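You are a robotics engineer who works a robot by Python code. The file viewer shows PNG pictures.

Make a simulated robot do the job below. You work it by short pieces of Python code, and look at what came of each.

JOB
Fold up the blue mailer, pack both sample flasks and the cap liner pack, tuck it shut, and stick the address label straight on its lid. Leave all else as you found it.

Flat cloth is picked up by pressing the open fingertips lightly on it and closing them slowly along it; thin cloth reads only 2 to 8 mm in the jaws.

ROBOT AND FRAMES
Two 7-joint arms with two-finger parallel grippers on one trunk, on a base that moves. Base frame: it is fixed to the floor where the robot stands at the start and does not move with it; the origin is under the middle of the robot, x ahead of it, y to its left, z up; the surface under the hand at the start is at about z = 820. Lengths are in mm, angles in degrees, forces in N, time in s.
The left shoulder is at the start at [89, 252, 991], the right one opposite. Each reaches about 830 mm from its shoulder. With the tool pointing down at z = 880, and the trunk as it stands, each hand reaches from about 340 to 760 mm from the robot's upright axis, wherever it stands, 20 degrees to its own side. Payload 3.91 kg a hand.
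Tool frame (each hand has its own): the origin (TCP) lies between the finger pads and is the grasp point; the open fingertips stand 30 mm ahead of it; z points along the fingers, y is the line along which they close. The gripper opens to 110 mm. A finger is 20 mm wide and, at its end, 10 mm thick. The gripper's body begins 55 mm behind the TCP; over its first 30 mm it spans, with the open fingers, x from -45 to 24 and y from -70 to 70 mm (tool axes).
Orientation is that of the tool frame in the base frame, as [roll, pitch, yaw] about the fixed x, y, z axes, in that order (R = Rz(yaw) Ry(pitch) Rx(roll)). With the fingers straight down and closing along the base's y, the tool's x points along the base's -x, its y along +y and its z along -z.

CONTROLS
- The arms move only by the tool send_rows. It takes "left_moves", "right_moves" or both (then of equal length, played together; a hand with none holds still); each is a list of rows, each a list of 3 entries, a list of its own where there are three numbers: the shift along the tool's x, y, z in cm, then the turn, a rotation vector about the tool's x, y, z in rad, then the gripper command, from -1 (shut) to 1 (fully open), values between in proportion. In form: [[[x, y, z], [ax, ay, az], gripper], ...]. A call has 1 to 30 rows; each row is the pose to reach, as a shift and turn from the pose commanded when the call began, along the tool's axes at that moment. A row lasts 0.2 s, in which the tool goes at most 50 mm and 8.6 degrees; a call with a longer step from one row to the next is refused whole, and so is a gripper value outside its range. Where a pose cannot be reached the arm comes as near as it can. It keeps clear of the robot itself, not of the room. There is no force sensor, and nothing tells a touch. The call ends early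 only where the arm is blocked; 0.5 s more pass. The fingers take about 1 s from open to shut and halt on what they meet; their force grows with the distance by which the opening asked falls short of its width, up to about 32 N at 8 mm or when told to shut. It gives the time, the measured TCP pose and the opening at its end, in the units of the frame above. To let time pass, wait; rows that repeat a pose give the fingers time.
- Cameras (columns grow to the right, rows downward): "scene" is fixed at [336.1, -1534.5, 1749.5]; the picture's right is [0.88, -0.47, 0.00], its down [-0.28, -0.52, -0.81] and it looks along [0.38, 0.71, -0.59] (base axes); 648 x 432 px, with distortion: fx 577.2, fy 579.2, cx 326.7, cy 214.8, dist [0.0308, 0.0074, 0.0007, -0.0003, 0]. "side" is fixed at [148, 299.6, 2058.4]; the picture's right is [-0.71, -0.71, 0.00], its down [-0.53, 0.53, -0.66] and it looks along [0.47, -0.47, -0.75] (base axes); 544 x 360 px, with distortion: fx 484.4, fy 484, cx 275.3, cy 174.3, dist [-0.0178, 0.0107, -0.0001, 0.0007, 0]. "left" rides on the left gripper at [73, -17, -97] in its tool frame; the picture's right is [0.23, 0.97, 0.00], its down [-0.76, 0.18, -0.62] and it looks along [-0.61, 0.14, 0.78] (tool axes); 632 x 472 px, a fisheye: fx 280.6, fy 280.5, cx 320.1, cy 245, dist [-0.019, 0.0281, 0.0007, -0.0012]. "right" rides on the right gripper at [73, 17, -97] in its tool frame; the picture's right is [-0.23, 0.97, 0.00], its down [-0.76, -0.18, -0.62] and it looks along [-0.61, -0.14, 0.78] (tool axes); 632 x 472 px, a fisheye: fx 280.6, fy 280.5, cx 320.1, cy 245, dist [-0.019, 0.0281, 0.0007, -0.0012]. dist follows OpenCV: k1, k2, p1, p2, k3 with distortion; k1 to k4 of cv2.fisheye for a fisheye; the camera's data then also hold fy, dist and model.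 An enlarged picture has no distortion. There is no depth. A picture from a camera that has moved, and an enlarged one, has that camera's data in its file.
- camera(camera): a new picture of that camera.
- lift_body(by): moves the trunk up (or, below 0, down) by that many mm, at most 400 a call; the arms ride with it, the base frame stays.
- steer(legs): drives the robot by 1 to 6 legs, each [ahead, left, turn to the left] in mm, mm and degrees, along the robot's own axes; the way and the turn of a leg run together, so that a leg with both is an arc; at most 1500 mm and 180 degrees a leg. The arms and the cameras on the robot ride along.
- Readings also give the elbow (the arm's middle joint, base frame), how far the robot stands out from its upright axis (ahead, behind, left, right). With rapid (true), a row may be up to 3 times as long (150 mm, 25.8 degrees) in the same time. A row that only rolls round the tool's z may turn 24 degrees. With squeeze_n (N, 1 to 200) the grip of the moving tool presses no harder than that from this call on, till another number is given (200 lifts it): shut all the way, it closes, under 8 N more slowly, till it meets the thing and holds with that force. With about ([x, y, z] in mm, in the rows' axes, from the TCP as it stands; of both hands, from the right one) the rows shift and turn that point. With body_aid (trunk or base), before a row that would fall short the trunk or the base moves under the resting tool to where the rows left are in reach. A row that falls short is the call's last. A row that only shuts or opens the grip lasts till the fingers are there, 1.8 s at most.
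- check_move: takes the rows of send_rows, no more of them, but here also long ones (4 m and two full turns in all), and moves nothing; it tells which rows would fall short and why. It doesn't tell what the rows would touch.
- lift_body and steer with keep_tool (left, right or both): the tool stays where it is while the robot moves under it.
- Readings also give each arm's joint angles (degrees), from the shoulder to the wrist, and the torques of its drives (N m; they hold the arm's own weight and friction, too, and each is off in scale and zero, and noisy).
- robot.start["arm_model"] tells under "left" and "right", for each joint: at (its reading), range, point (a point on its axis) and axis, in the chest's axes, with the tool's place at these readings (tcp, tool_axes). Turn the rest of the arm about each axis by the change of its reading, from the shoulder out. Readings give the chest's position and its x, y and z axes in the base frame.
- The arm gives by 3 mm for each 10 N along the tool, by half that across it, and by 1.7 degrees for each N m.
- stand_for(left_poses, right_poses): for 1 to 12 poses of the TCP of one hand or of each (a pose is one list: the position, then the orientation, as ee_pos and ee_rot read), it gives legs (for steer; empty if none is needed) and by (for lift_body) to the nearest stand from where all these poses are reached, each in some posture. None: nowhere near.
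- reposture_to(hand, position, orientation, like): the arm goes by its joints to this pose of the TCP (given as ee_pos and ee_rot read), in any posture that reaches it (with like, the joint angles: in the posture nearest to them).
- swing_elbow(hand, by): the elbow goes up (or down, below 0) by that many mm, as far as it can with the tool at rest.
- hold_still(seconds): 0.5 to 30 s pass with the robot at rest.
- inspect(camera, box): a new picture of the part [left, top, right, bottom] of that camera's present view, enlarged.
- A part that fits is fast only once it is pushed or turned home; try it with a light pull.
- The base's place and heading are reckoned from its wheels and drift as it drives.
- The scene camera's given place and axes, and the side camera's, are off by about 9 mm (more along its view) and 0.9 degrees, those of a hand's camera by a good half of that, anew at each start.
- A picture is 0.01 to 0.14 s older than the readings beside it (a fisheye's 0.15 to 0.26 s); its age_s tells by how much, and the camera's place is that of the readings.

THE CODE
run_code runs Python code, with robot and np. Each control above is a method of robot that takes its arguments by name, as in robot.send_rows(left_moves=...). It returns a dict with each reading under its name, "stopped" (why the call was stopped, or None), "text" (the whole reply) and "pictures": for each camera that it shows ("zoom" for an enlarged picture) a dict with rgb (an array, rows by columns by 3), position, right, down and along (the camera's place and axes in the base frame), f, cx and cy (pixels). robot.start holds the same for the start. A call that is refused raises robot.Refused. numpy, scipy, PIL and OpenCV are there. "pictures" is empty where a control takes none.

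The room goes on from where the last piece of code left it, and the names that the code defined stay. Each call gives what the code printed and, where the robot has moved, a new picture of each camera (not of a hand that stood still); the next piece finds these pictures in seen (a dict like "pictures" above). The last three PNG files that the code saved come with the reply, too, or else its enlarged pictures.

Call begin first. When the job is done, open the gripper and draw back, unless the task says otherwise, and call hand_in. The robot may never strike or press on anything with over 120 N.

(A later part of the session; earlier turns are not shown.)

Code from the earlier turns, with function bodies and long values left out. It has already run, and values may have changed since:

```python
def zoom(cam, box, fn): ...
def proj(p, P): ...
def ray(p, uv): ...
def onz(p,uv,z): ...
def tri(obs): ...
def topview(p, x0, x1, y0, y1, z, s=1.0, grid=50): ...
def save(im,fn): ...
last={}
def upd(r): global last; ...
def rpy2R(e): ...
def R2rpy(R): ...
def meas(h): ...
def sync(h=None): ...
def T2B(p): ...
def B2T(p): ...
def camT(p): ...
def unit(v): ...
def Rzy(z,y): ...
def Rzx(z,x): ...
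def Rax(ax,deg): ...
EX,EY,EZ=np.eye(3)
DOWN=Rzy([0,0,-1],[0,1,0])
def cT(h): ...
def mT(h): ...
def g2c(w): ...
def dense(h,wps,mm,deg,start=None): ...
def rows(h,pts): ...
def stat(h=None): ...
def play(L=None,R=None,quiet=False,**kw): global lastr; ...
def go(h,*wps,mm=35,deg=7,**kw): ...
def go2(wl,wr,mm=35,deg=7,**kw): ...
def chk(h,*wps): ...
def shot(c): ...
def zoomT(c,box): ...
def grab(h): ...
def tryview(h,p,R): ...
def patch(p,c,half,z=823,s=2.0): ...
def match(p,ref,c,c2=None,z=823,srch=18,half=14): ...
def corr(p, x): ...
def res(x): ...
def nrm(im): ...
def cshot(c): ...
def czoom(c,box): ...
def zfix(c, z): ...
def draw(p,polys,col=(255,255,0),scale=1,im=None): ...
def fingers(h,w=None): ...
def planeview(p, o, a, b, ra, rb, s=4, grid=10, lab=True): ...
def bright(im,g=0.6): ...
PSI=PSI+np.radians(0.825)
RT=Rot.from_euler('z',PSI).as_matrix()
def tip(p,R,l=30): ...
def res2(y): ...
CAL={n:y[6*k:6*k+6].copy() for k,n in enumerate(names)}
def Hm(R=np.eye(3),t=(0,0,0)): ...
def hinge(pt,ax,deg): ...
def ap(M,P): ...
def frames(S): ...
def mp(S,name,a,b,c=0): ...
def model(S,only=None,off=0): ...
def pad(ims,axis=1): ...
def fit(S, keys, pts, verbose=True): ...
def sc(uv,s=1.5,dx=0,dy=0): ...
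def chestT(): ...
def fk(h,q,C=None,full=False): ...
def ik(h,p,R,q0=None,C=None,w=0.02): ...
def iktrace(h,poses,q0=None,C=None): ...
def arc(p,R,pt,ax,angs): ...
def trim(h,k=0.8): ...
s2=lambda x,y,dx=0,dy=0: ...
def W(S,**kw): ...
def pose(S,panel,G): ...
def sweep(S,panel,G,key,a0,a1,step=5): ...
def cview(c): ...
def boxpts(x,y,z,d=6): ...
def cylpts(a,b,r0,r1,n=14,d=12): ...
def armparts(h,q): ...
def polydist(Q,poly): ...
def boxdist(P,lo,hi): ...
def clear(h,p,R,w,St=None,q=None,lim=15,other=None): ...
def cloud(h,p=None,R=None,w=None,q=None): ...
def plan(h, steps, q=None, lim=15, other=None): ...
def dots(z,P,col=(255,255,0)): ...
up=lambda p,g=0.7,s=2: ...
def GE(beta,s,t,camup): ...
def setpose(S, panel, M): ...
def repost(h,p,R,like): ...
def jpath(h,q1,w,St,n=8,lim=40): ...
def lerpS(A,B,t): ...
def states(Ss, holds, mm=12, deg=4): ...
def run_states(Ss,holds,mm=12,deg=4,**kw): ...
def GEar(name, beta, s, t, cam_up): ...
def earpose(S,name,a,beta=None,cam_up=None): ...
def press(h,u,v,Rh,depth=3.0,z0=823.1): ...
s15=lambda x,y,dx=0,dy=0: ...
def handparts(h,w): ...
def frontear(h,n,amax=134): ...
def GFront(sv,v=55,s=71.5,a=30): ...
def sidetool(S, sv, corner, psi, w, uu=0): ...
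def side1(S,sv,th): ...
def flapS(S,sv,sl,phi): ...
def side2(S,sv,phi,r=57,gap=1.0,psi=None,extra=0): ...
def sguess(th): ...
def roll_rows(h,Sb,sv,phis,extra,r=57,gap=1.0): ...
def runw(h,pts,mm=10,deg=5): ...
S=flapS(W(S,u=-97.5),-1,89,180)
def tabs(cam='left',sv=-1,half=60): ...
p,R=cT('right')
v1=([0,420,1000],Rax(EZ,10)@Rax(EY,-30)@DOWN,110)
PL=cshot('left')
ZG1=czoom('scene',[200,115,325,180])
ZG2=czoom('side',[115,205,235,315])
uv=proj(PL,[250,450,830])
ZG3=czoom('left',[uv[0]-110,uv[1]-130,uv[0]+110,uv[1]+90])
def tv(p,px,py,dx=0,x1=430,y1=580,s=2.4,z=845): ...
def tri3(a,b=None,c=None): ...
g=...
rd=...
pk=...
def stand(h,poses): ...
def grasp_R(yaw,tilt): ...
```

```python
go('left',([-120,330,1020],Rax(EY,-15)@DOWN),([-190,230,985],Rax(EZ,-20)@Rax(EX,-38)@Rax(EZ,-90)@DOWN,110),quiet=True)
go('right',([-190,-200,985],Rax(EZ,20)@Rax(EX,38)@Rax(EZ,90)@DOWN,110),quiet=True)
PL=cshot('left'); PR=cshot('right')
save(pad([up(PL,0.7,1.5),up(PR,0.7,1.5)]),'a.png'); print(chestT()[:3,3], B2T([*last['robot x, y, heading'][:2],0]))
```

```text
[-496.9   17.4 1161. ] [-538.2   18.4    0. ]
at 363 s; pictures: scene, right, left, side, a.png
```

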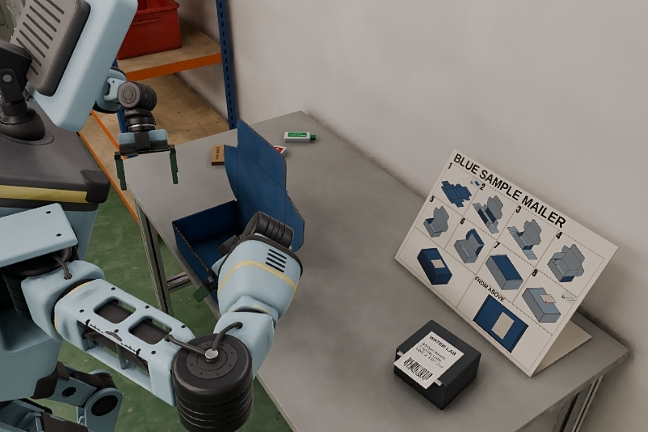

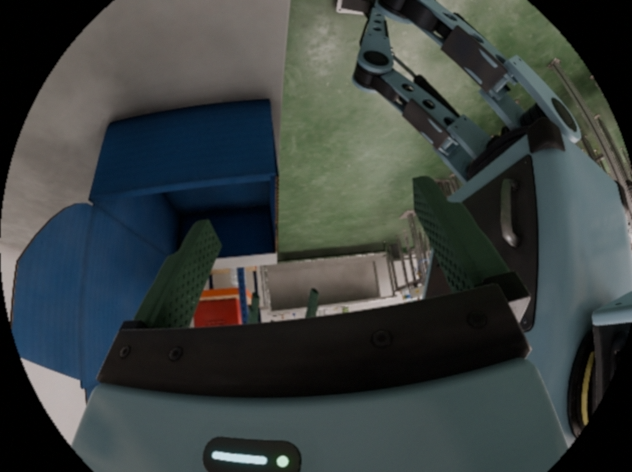

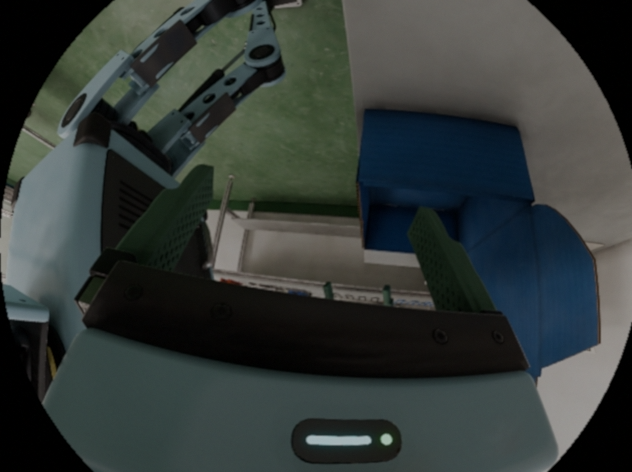

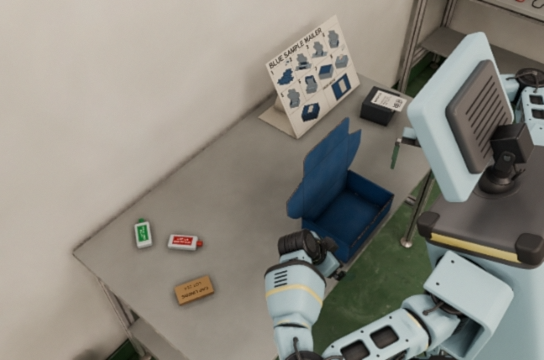

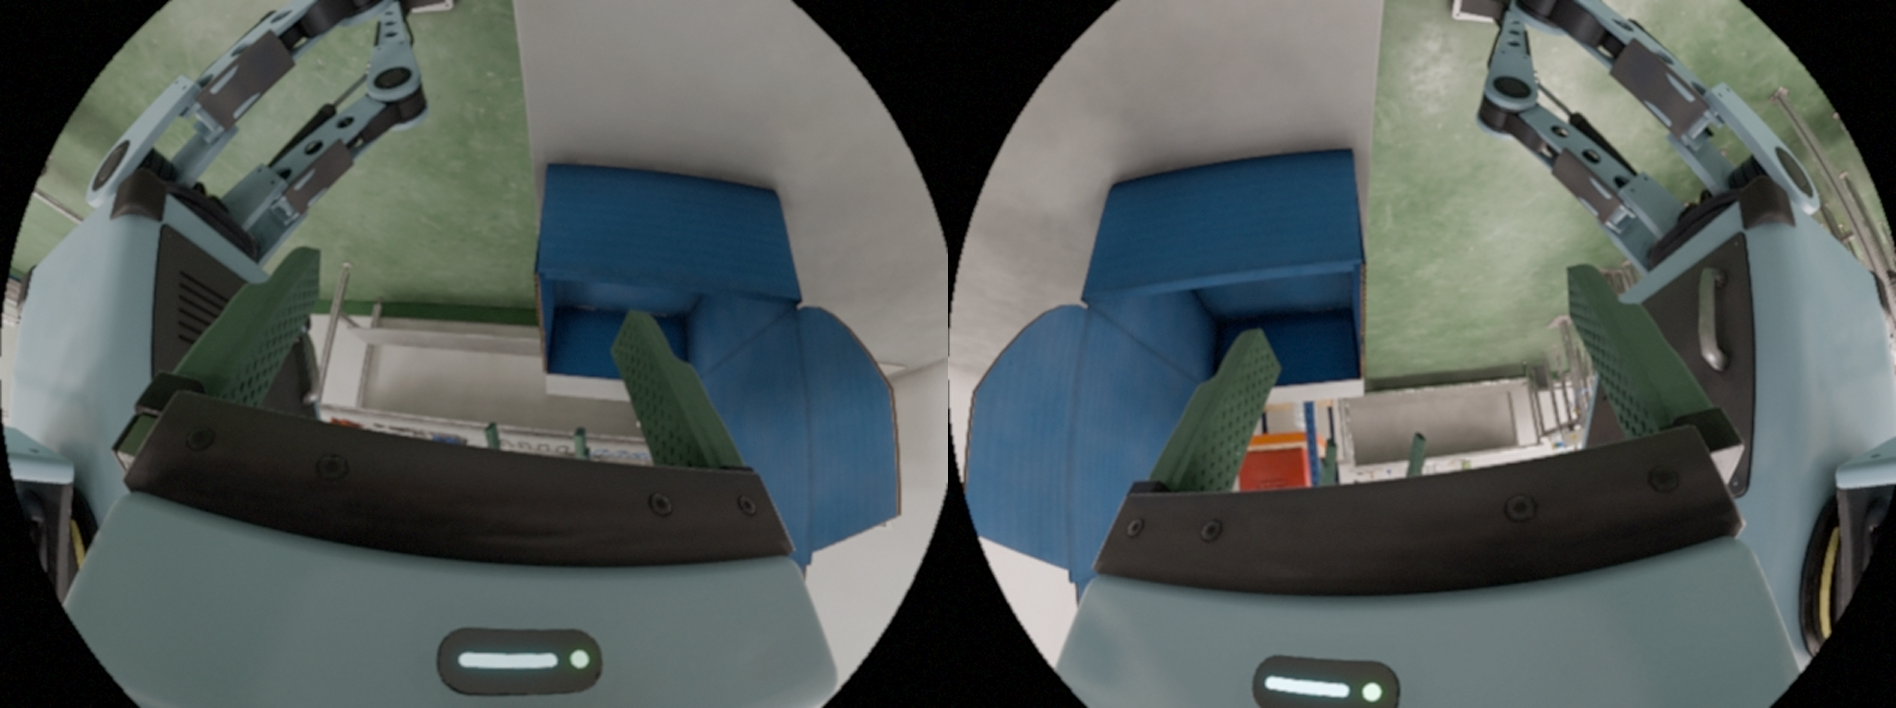

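```python
print(tri([(PL,s15(150,217)),(PR,s15(1622,300,948))]))
print(tri([(PL,s15(268,280)),(PR,s15(1755,222,948))]))
print(tri([(PL,s15(340,12)),(PR,s15(1492,118,948))]))
print(tri([(PL,s15(415,108)),(PR,s15(1565,20,948))]))
def onv(p,uv,v): o,d=ray(p,uv); return o+d*(v-o[1])/d[1]
print('plate',onv(PR,s15(1745,235,948),-90),onv(PR,s15(1745,490,948),-90))
print('toe',onz(PR,s15(1455,18,948),10),onz(PL,s15(452,5),10))
sc0=corr(camT(robot.start['pictures']['scene']),CAL['scene'])
print('table leg',onz(sc0,(173,346),0))
save(up(czoom('scene',[60,200,330,432]),0.7,1.5),'a.png')
```

```text
(array([-560.7,  134.3,  832.7]), [10.2, 10.2])
(array([-585. ,  -97.4,  820.3]), [11.9, 11.9])
(array([-436.9,  119. ,  503.2]), [17.9, 17.9])
(array([-435.7,  -93.3,  502.6]), [24.7, 24.7])
plate [-569.6  -90.   845.3] [-455.7  -90.  1078.6]
toe [-458.2  179.6   10. ] [-447.5 -141.3   10. ]
table leg [-142.9  571.8    0. ]
at 363 s; pictures: a.png
```

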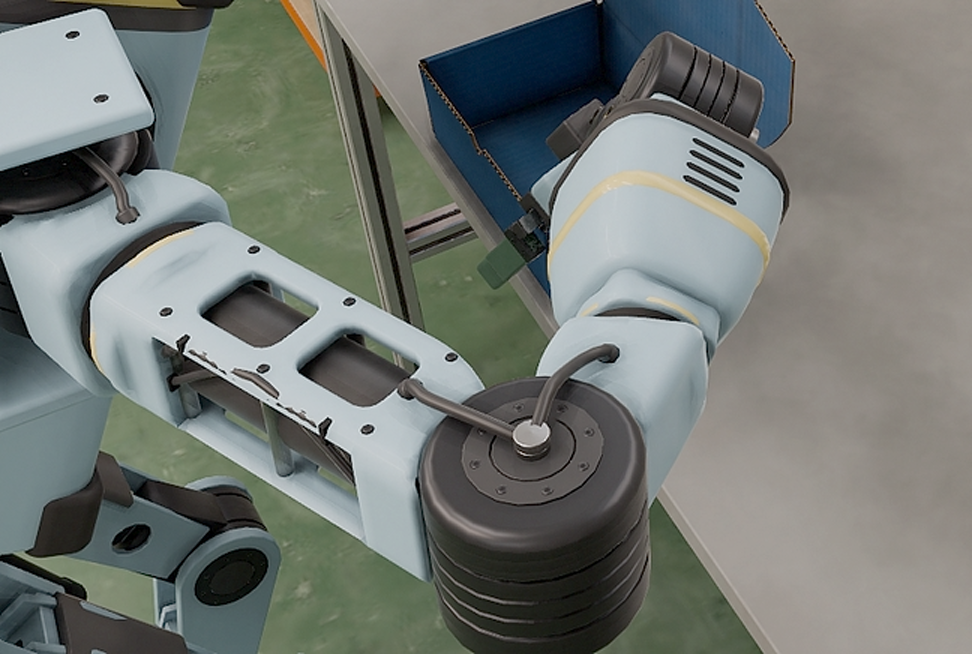

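```python
def axisT(): 
    x_,y_,hd=last['robot x, y, heading']; return B2T([x_,y_,0]), hd-np.degrees(PSI)
ax0,hd0=axisT(); print(ax0,hd0)
def Mstand(u,v,hd):
    a,h0=axisT(); return Hm(Rax(EZ,hd),[u,v,0])@np.linalg.inv(Hm(Rax(EZ,h0),a))
Ms=Mstand(-370,150,-22); Cn=Ms@chestT()
q0=[110,45,-90,100,90,-80,60]
for n,p,R in[('green',[356,440,857],grasp_R(-34,10)),('red',[242,382,857],grasp_R(34,10)),('pack',[100,474,853],grasp_R(63,0)),('pack2',[100,474,853],grasp_R(-117,0)),('box',[-90,62,862],grasp_R(0,10)),('box',[-90,-62,862],grasp_R(0,10)),('boxhi',[-100,-62,980],grasp_R(0,10))]:
    print(n,end=' '); iktrace('left',[(p,R)],q0=q0,C=Cn)
RP2=([-300,-420,1020],Rax(EZ,45)@Rax(EY,-15)@DOWN,110); LP2=([-120,300,1030],Rax(EY,-15)@DOWN,110)
chk('right',RP2)
for t in np.linspace(0,1,5):
    M=Mstand(ax0[0]+(-370-ax0[0])*t,ax0[1]+(150-ax0[1])*t,hd0+(-22-hd0)*t)
    for h,P in(('right',RP2),('left',LP2)): print(h,ap(M,P[0]).round(),clear(h,ap(M,P[0]),M[:3,:3]@P[1],110,S,None,40),end=' | ')
    print()
```

```text
[-538.2   18.4    0. ] -0.5250000000000004
green [356 440 857] q [102  63 -90  66  91 -67  -9] e 0.0 elb [  45.  559. 1113.] wr [ 329.  458. 1044.]
red [242 382 857] q [104  70 -95 102  73 -76  92] e 0.0 elb [  20.  590. 1123.] wr [ 215.  364. 1044.]
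pack [100 474 853] q [ 102   97 -100  123   79  -71  113] e 0.0 elb [-108.  675. 1150.] wr [ 100.  474. 1043.]
pack2 [100 474 853] q [100  97 -97 123  79 -70 -67] e 0.0 elb [-107.  675. 1152.] wr [ 100.  474. 1043.]
box [-90  62 862] q [  96   13  -96  129   62 -101  137] e 0.0 elb [  86.  289. 1042.] wr [-123.   62. 1049.]
box [-90 -62 862] q [101  -4 -97 103  68 -94 130] e 0.0 elb [  54.  190. 1070.] wr [-123.  -62. 1049.]
boxhi [-100  -62  980] q [121  -6 -91 106  87 -94 134] e 0.0 elb [  58.  180. 1183.] wr [-133.  -62. 1167.]
right every row is in reach
right [-300. -420. 1020.]  | left [-120.  300. 1030.]  | 
right [-300. -407. 1020.]  | left [ -53.  293. 1030.]  | 
right [-302. -391. 1020.]  | left [   9.  283. 1030.] fingers/wl:25 | 
right [-305. -370. 1020.]  | left [  68.  272. 1030.]  | 
right [-309. -345. 1020.]  | left [ 122.  259. 1030.]  |
at 363 s; pictures: scene, side
```

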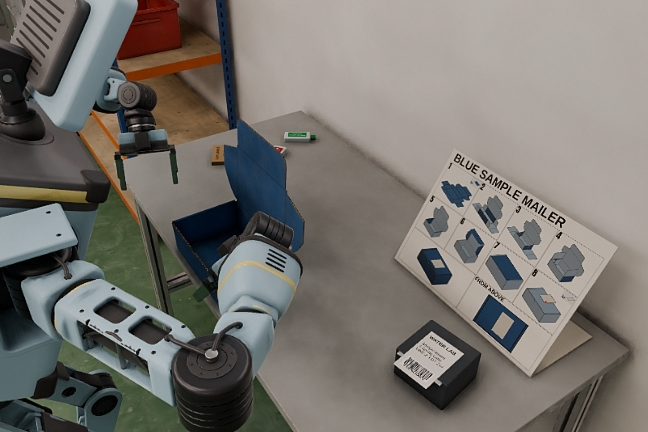

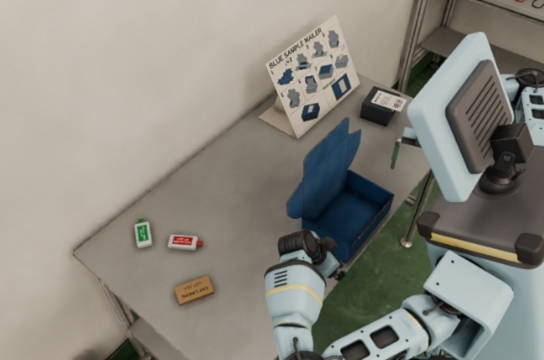

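```python
LP2=([-120,400,1030],Rax(EY,-15)@DOWN,110)
go2([LP2],[RP2])
def drive(u,v,hd):
    a,h0=axisT(); d=Rax(EZ,-h0)@(np.array([u,v,0])-a)
    r=upd(robot.steer(legs=[[float(d[0]),float(d[1]),0.],[0.,0.,float(hd-h0)]])); sync(); print(axisT()); return r
def drive2(u,v,hd):
    a,h0=axisT(); d=Rax(EZ,-hd)@(np.array([u,v,0])-a)
    r=upd(robot.steer(legs=[[0.,0.,float(hd-h0)],[float(d[0]),float(d[1]),0.]])); sync(); print(axisT()); return r
drive(-380,150,-22); stat()
```

```text
left p [-119.6  399.5 1030.3] err [ 0.4 -0.5  0.3] rerr [-0.3 -0.1  0.3] w 109.9 q [126  83 -90 127  87 -87  45] elb [-405.  594. 1167.]
right p [-300.9 -418.1 1020.6] err [-0.9  1.9  0.6] rerr [-0.1  0.1 -0. ] w 109.5 q [120 121 -81 142 105 -87 -23] elb [-627. -535. 1144.]
(array([-378.5,  150. ,    0. ]), np.float64(-21.725))
left p [ 149.9  350.8 1029.2] err [0. 0. 0.] rerr [0. 0. 0.] w 109.9 q [126  83 -90 127  87 -87  45] elb [ -45.  637. 1169.]
right p [-319.1 -344.9 1020.5] err [0. 0. 0.] rerr [0. 0. 0.] w 109.5 q [120 121 -81 142 105 -87 -23] elb [-666. -332. 1147.]
at 369 s; pictures: scene, right, left, side
```

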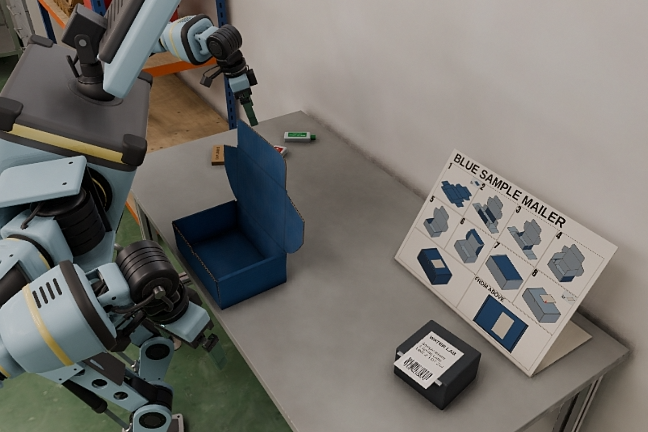

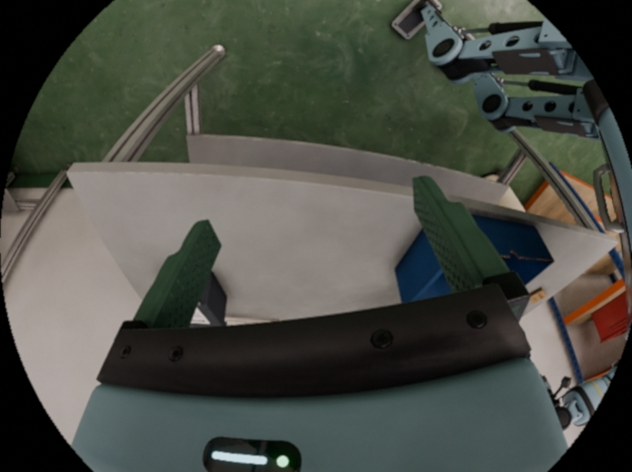

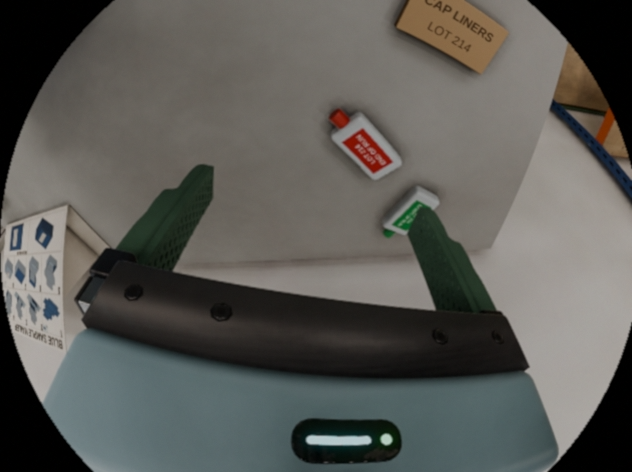

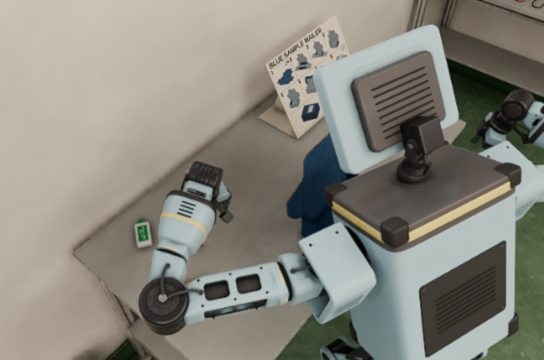

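```python
go('left',([300,420,960],grasp_R(-10,10),75))
PL=cshot('left')
save(topview(PL,150,430,310,520,839.5,3.5,20),'a.png')
```

```text
left p [299.7 419.  960.5] err [-0.3 -1.   0.5] rerr [ 0.   0.2 -0.2] w 75.3 q [116  72 -92  88  86 -80  29] elb [   9.  596. 1156.]
at 371 s; pictures: scene, left, side, a.png
```

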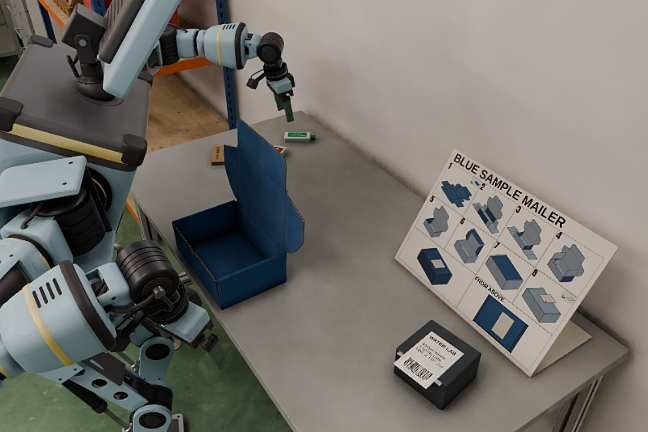

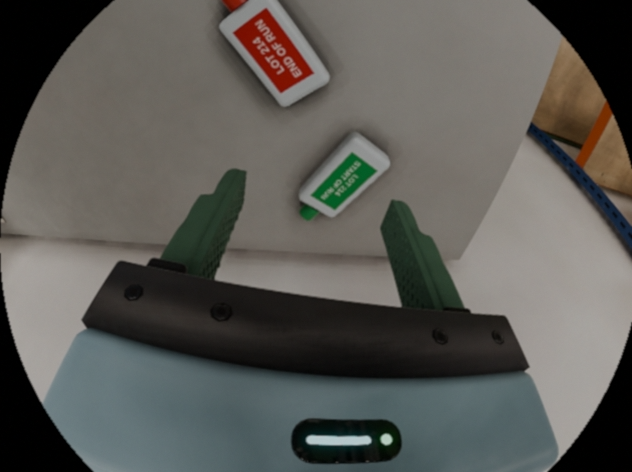

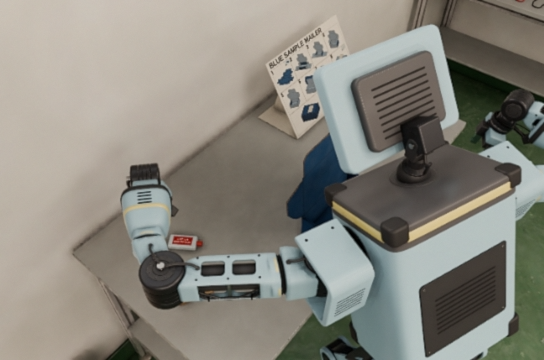

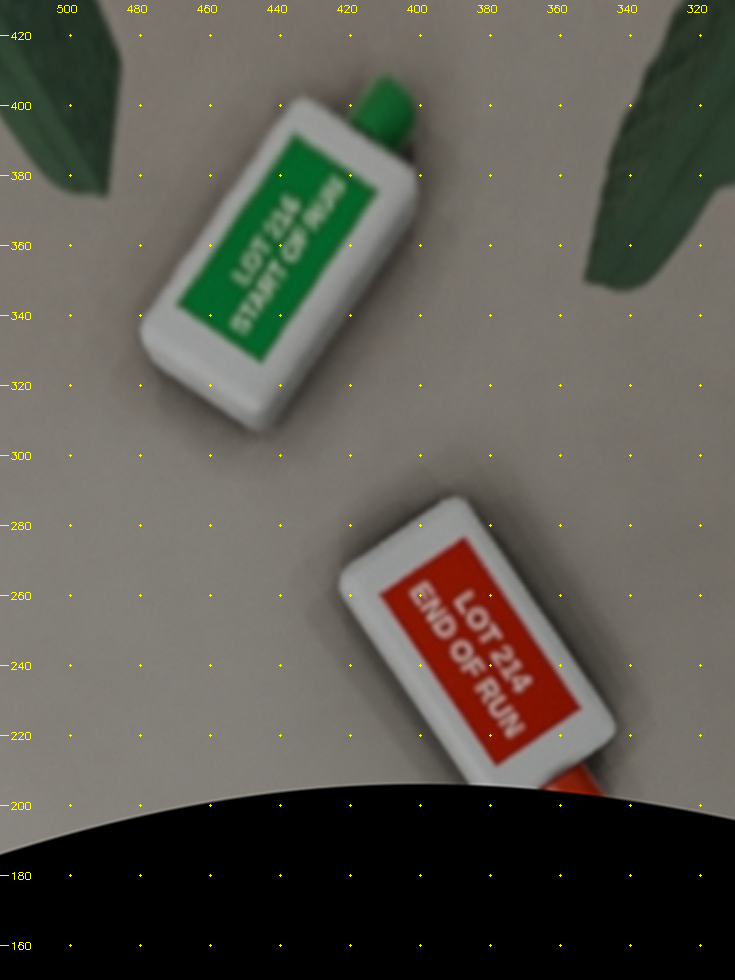

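```python
def gpose(c,yaw,tilt,ztip):
    R=grasp_R(yaw,tilt); t=np.array([c[0],c[1],ztip+10*np.sin(np.radians(tilt))]); return t-30*R[:,2]+np.array([R[0,2],R[1,2],0])*8,R
def pick(h,c,yaw,tilt,ztip,w=70,n=20,lift=70):
    p,R=gpose(c,yaw,tilt,ztip)
    go(h,(p+[0,0,70],R,w),(p+[0,0,35],R),quiet=True); trim(h); go(h,(p,R),mm=12,quiet=True)
    go(h,(None,None,0),squeeze_n=n); go(h,(p+[0,0,15],R),mm=8,quiet=True); go(h,(p+[0,0,lift],R),mm=20)
def put(h,c,yaw,tilt,ztip,w=62,hi=70):
    p,R=gpose(c,yaw,tilt,ztip)
    go(h,(p+[0,0,hi],R),(p+[0,0,25],R),quiet=True); trim(h); go(h,(p+[0,0,5],R),mm=8,quiet=True); go(h,(p,R),mm=2.5)
    go(h,(None,None,w),quiet=True); go(h,(p+[0,0,hi],R),mm=20,quiet=True)
plan('left',[(*gpose((359.5,440.7),-34.5,10,824),70,S),(*gpose((40,305),0,10,824),62,S),(*gpose((40,385),0,10,824),62,S)],lim=30)
pick('left',(359.5,440.7),-34.5,10,824)
```

```text
[356 443 855] q [103  61 -92  62  93 -67 -13]  fingers/table:4
[ 36 305 855] q [ 92  74 -91 142  57 -81  94]  fingers/table:4
[ 36 385 855] q [ 90  92 -93 143  57 -71  80]  fingers/table:4
left p [355.1 443.5 856.3] err [-1.3  0.6  1. ] rerr [-0.1  0.1  0.1] w 43.1 q [106  62 -97  62  95 -65 -13] elb [  43.  547. 1120.]
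left p [356.9 444.3 927. ] err [0.5 1.5 1.7] rerr [-0.1  0.1  0.1] w 43.0 q [113  64 -94  66  93 -74 -11] elb [  35.  561. 1142.]
at 376 s; pictures: scene, left, side
```

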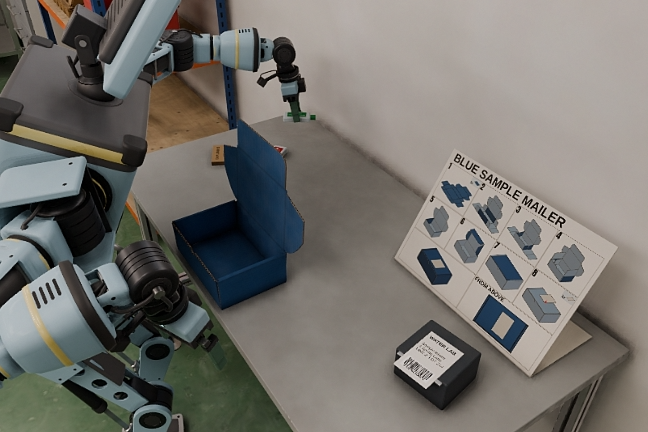

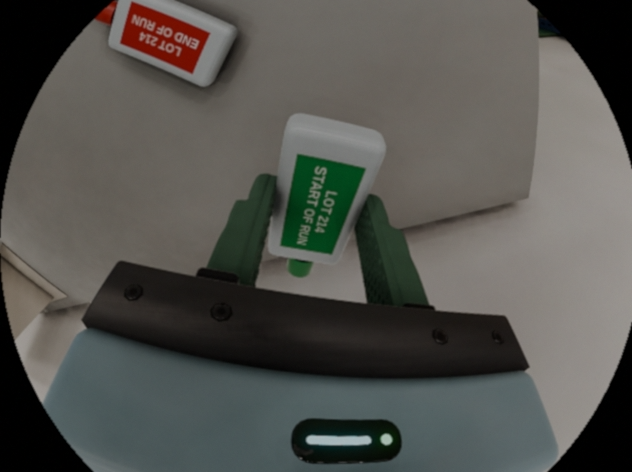

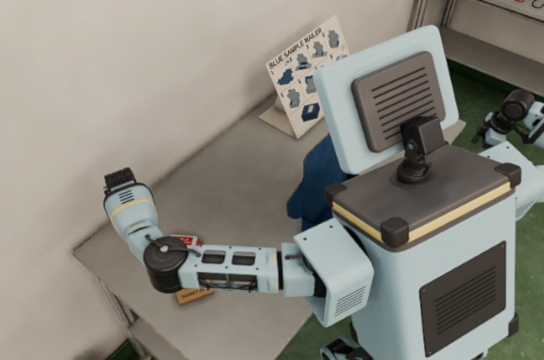

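```python
plan('left',[(*gpose((85,280),0,10,824),62,S),(*gpose((85,355),0,10,824),62,S)],lim=30)
put('left',(85,280),0,10,824.8)
pick('left',(244,383),33.5,10,824)
put('left',(85,355),0,10,824.8)
p,R=gpose((100,474),63,0,823); go('left',(p+[0,0,90],R,80))
PL=cshot('left')
save(topview(PL,0,200,240,560,835,3,20),'a.png')
```

```text
[ 81 280 855] q [ 98  68 -94 133  61 -80  91]  fingers/table:4
[ 81 355 855] q [ 97  83 -95 136  61 -74  80]  fingers/table:4
left p [ 80.4 279.1 857.6] err [-0.8 -0.9  1.5] rerr [ 0.1 -0.  -0. ] w 43.0 q [ 106   67 -103  133   62  -77   93] elb [  21.  577. 1121.]
left p [240.2 381.2 854.2] err [-0.6  0.3 -1.1] rerr [-0.  -0.1  0.1] w 43.4 q [104  69 -97 100  73 -74  90] elb [  17.  585. 1129.]
left p [238.9 380.6 925.1] err [-1.9 -0.3 -0.2] rerr [-0.  -0.1  0.1] w 43.4 q [114  71 -95 104  78 -83  89] elb [   6.  593. 1148.]
left p [ 81.7 355.4 856. ] err [ 0.6  0.4 -0.1] rerr [-0.  -0.2 -0.1] w 43.4 q [ 104   82 -103  135   61  -73   80] elb [ -44.  634. 1133.]
left p [100.5 473.7 945.4] err [ 0.5 -0.3  2.4] rerr [-0.1 -0.3 -0.1] w 80.3 q [112 100 -90 125  88 -86 110] elb [-130.  677. 1151.]
at 397 s; pictures: scene, left, side, a.png
```

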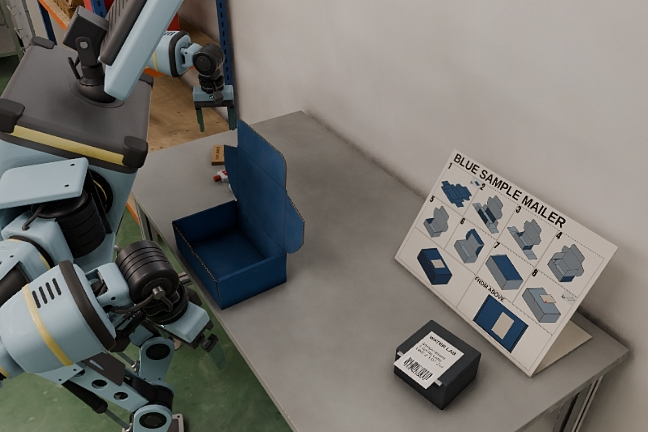

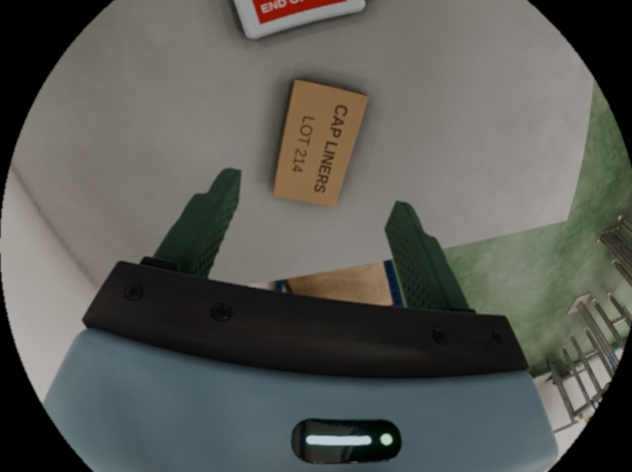

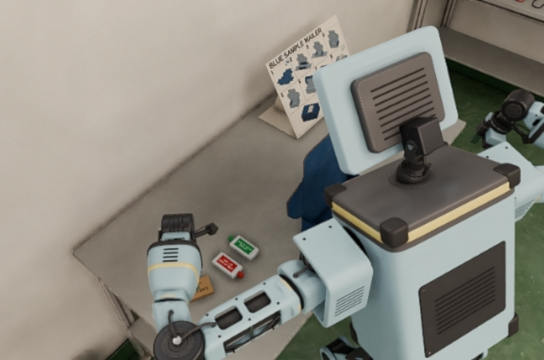

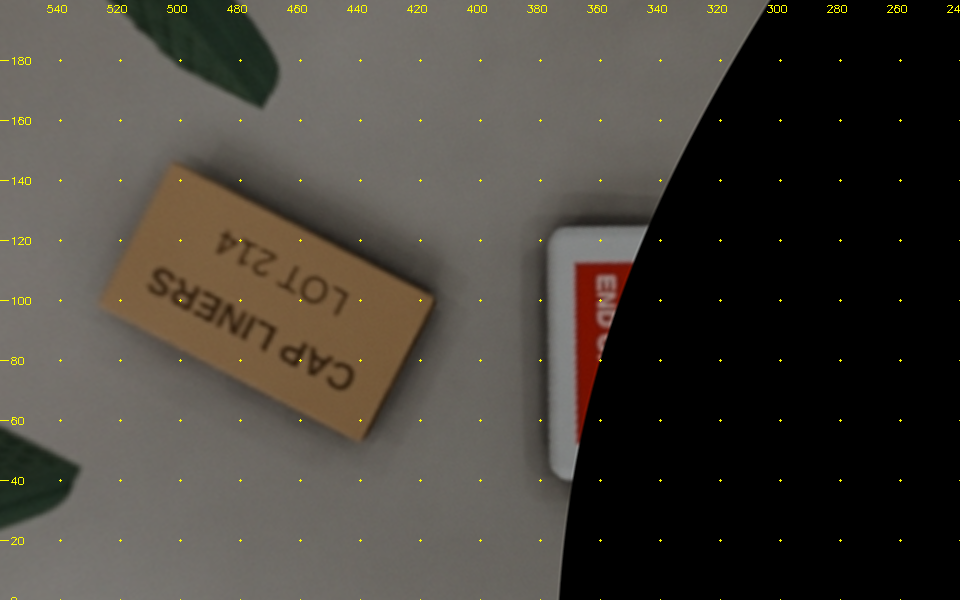

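```python
pick('left',(100,470.5),62.5,0,823,w=80,n=15,lift=130)
p,R=cT('left'); go('left',(p,grasp_R(20,0)))
drive(-540,15,0); stat()
go('left',([-140,230,1000],grasp_R(-30,0)))
go('right',([-170,-200,1000],Rax(EZ,10)@Rax(EX,25)@Rax(EZ,90)@DOWN,110))
PL=cshot('left'); PR=cshot('right'); save(pad([draw(PL,model(S),scale=1.5),draw(PR,model(S),scale=1.5)]),'a.png')
```

```text
left p [ 99.7 472.  853. ] err [-0.3  1.5 -0. ] rerr [ 0.1  0.  -0.1] w 53.6 q [102  96 -98 122  79 -71 112] elb [-111.  670. 1150.]
left p [ 98.6 471.1 984.2] err [-1.4  0.6  1.2] rerr [ 0.1 -0.  -0.1] w 53.3 q [112 100 -81 126  93 -93 110] elb [-127.  677. 1155.]
left p [ 99.6 471.9 983.8] err [-0.4  1.4  0.8] rerr [-0.1 -0.1 -0. ] w 53.3 q [109 100 -79 125  93 -93  68] elb [-130.  679. 1155.]
(array([-537.3,   17.2,    0. ]), np.float64(0.17499999999999982))
left p [-216.8  495.2  982.2] err [0. 0. 0.] rerr [0. 0. 0.] w 53.3 q [109 100 -79 125  93 -92  68] elb [-511.  601. 1157.]
right p [-297.4 -419.8 1020. ] err [0. 0. 0.] rerr [0. 0. 0.] w 109.5 q [120 121 -79 142 106 -87 -23] elb [-620. -540. 1142.]
left p [-138.9  230.1 1001.4] err [1.1 0.1 1.4] rerr [-0.1 -0.3  0.1] w 53.3 q [112  52 -78 126  94 -99  44] elb [-253.  515. 1140.]
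right p [-169.3 -198.9  999.5] err [ 0.7  1.1 -0.5] rerr [-0.2 -0.1 -0.3] w 109.5 q [115  68 -84 130 108 -74 -39] elb [-326. -536. 1151.]
at 413 s; pictures: scene, right, left, side, a.png
```

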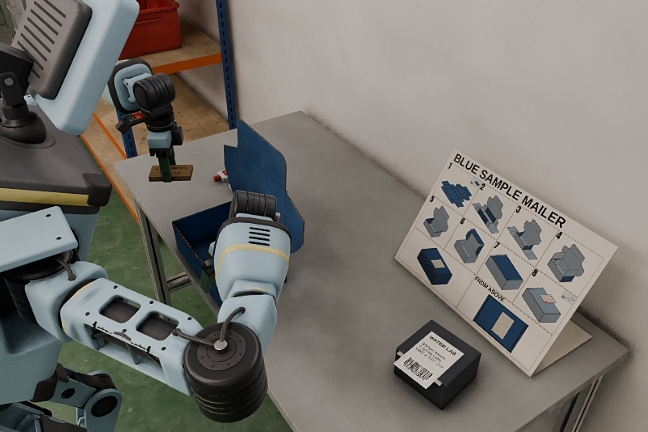

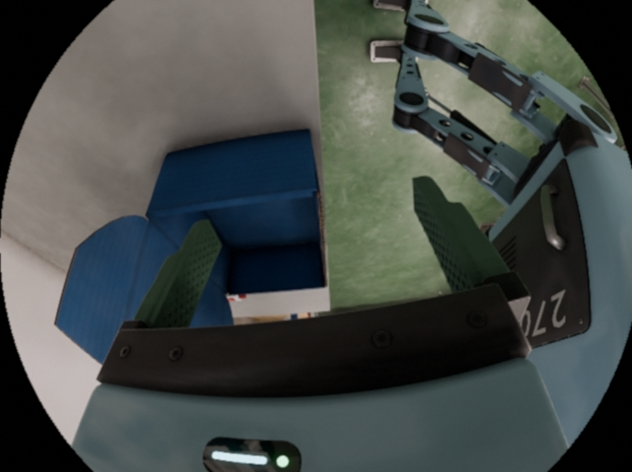

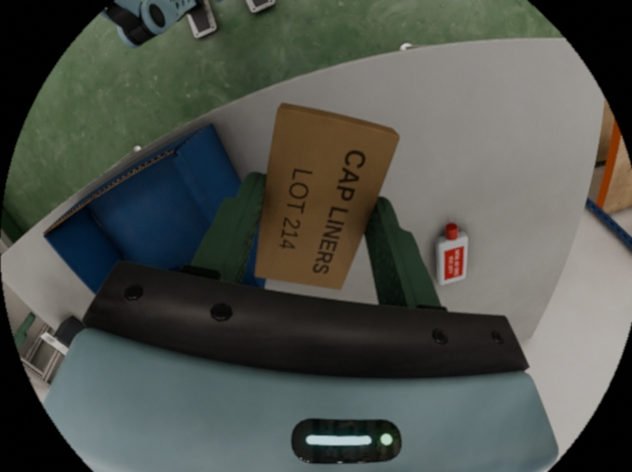

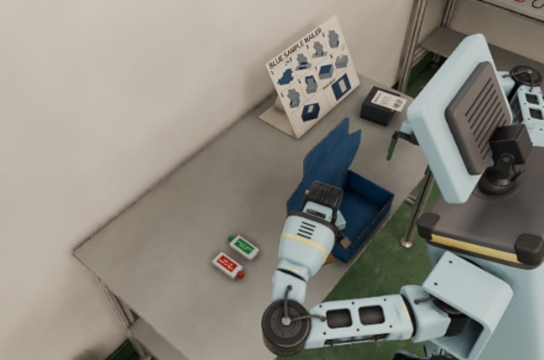

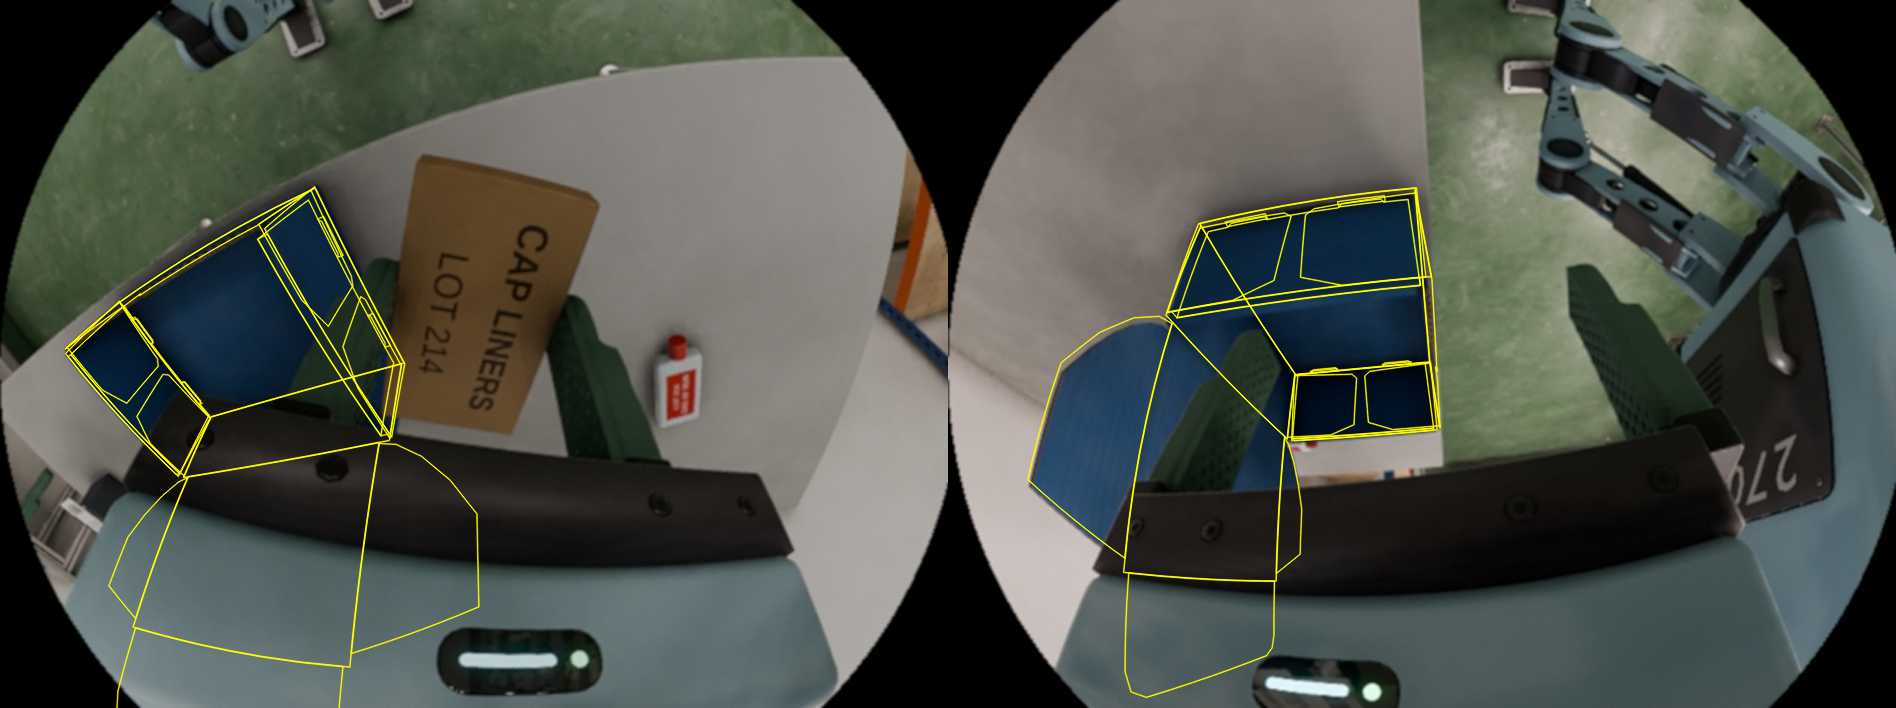

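```python
fit(S,['u','v','yaw'],[(PR,s15(1412,194,948),'base',(-82.5,-127,-1.5)),(PR,s15(1198,230,948),'base',(82.5,-127,-1.5)),(PR,s15(1028,483,948),'wr',(290,-188,0)),(PL,s15(320,188),'base',(-82.5,127,-1.5)),(PL,s15(68,351),'front',(-164.5,-123,0))])
go('right',([-170,-290,1000],),quiet=True)
c=mp(S,'base',8,0)
plan('left',[(gpose(c,S['yaw'],0,826.3)[0]+[0,0,h],grasp_R(S['yaw'],0),62,S) for h in(130,60,0)],lim=25,other=cloud('right'))
p,R=gpose(c,S['yaw'],0,826.3)
go('left',([-130,150,990],R),(p+[-10,0,125],R),quiet=True)
put('left',c,S['yaw'],0,826.3,w=66,hi=120)
PL=cshot('left'); save(up(PL,0.6,1.5),'a.png')
```

```text
{'u': -94.5, 'v': 3.8, 'yaw': 0.7} res [-0.7 -3.6 -1.3 -3.2  1.1 -1.   1.3 -1.3  0.4 -0.3]
[-87   4 986] q [113  11 -83  96  88 -97  85]  
[-87   4 916] q [107  12 -88  95  82 -92  84]  
[-87   4 856] q [102  11 -92  93  77 -87  83]  fingers/table:6 fingers/base:3
left p [-86.    2.7 857.2] err [ 0.5 -1.2  0.9] rerr [-0.1 -0.  -0. ] w 53.3 q [102  11 -91  93  76 -87  83] elb [-156.  303. 1070.]
at 422 s; pictures: scene, right, left, side, a.png
```

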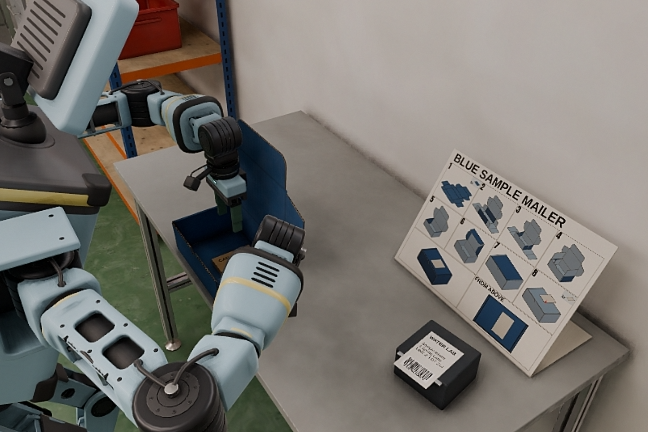

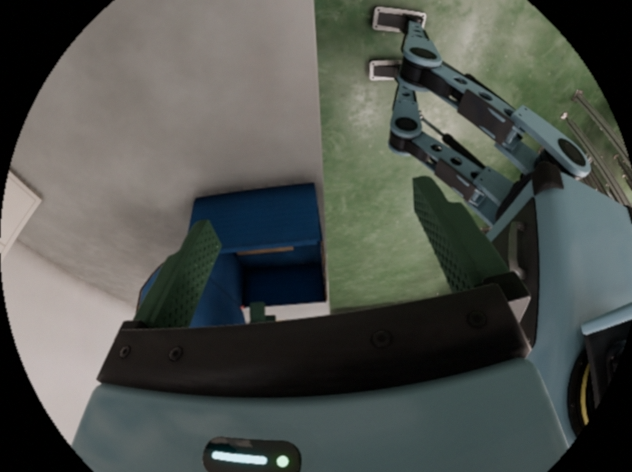

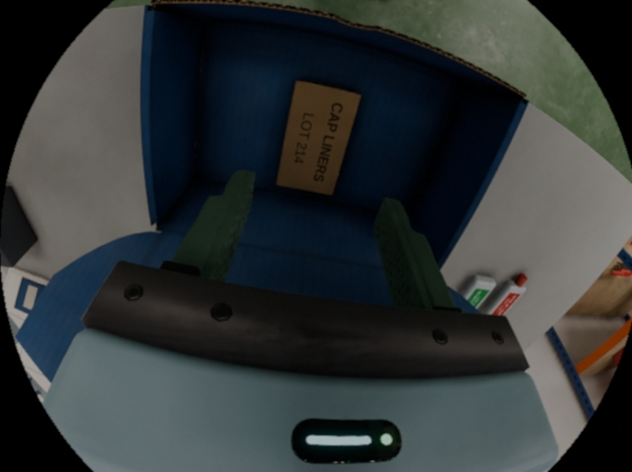

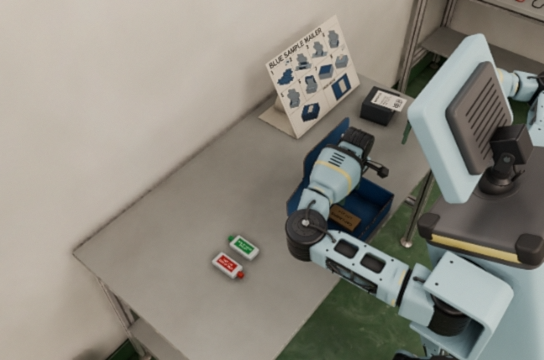

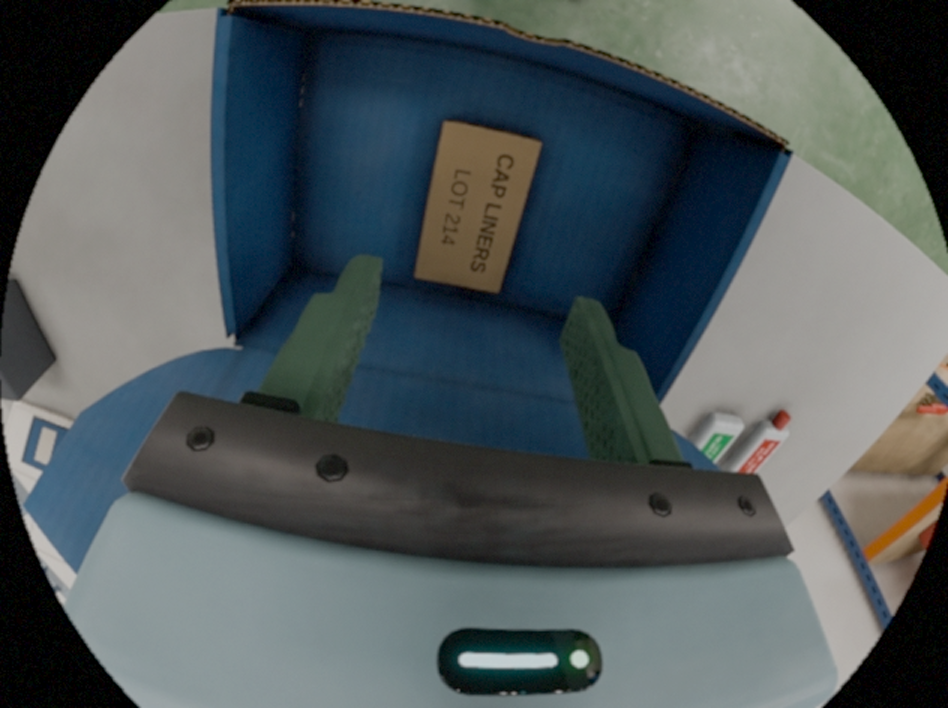

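```python
R10=grasp_R(0,10)
go('left',([-120,150,990],R10),([-110,320,980],R10),([70,320,950],R10,64))
PL=cshot('left'); save(topview(PL,0,180,230,410,839.5,4,20),'a.png')
plan('left',[(*gpose((87,283),0,10,826),64,S),(*gpose(mp(S,'base',8,-63),S['yaw'],10,829.3),52,S),(*gpose(mp(S,'base',8,63),S['yaw'],10,829.3),52,S)],lim=25,other=cloud('right'))
```

```text
left p [ 70.6 318.5 950.6] err [ 0.6 -1.5  0.6] rerr [0.3 0.1 0. ] w 64.3 q [110  45 -83  83  80 -85  38] elb [-226.  484. 1129.]
[ 83 283 857] q [103  38 -86  77  75 -75  40]  fingers/table:6
[-90 -59 861] q [100   2 -90  90  64 -90  89]  fingers/table:9 fingers/base:6 fingers/fr:18 fingers/br:20 fingers/sr:22 fingers/r1r:15 fingers/r2r:15 body/fr:9 body/br:15 body/sr:0 body/r1r:0 body/r2r:0
[-91  67 861] q [100  23 -90 109  64 -89  87]  fingers/table:9 fingers/base:6 fingers/fl:18 fingers/bl:20 fingers/sl:22 fingers/r1l:15 fingers/r2l:15 body/fl:9 body/bl:15 body/sl:0 body/r1l:0 body/r2l:0
at 426 s; pictures: scene, left, side, a.png
```

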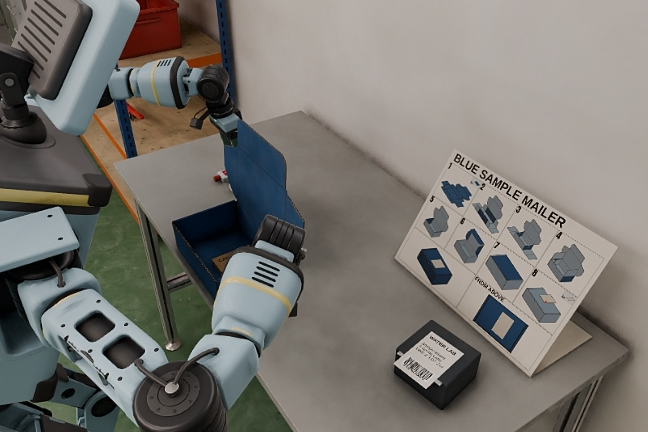

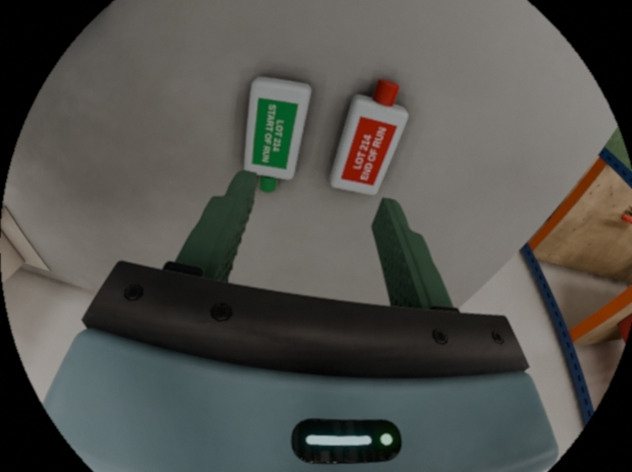

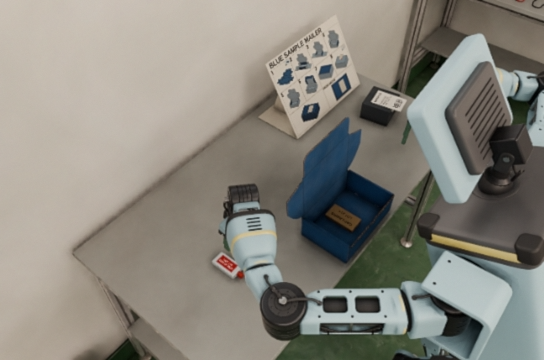

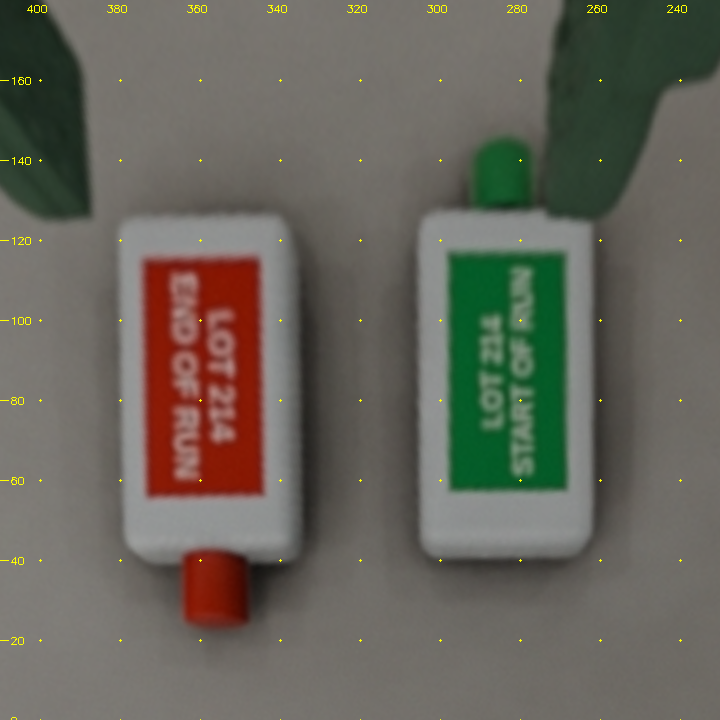

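```python
pick('left',(87.5,282.5),0,10,827.3,w=62,lift=110)
cg=mp(S,'base',0,-64); p,R=gpose(cg,S['yaw'],10,830.8)
go('left',([60,320,975],R),([-110,320,985],R),([-120,150,990],R),(p+[-10,0,125],R),quiet=True)
put('left',cg,S['yaw'],10,830.8,w=49,hi=120)
PL=cshot('left'); save(up(PL,0.6,1.5),'a.png')
```

```text
left p [ 84.7 282.2 858.3] err [ 1.  -0.3 -0.3] rerr [-0.2  0.3 -0.2] w 43.4 q [103  38 -86  76  75 -76  39] elb [-205.  448. 1086.]
left p [ 82.7 283.3 967.6] err [-1.   0.8 -1. ] rerr [-0.2  0.3 -0.2] w 43.3 q [112  39 -83  79  80 -87  39] elb [-205.  456. 1136.]
left p [-97.1 -60.1 863.4] err [0.5 0.1 1.3] rerr [-0.3 -0.1  0.2] w 43.3 q [105   2 -95  92  69 -86  93] elb [-151.  248. 1081.]
at 441 s; pictures: scene, left, side, a.png
```

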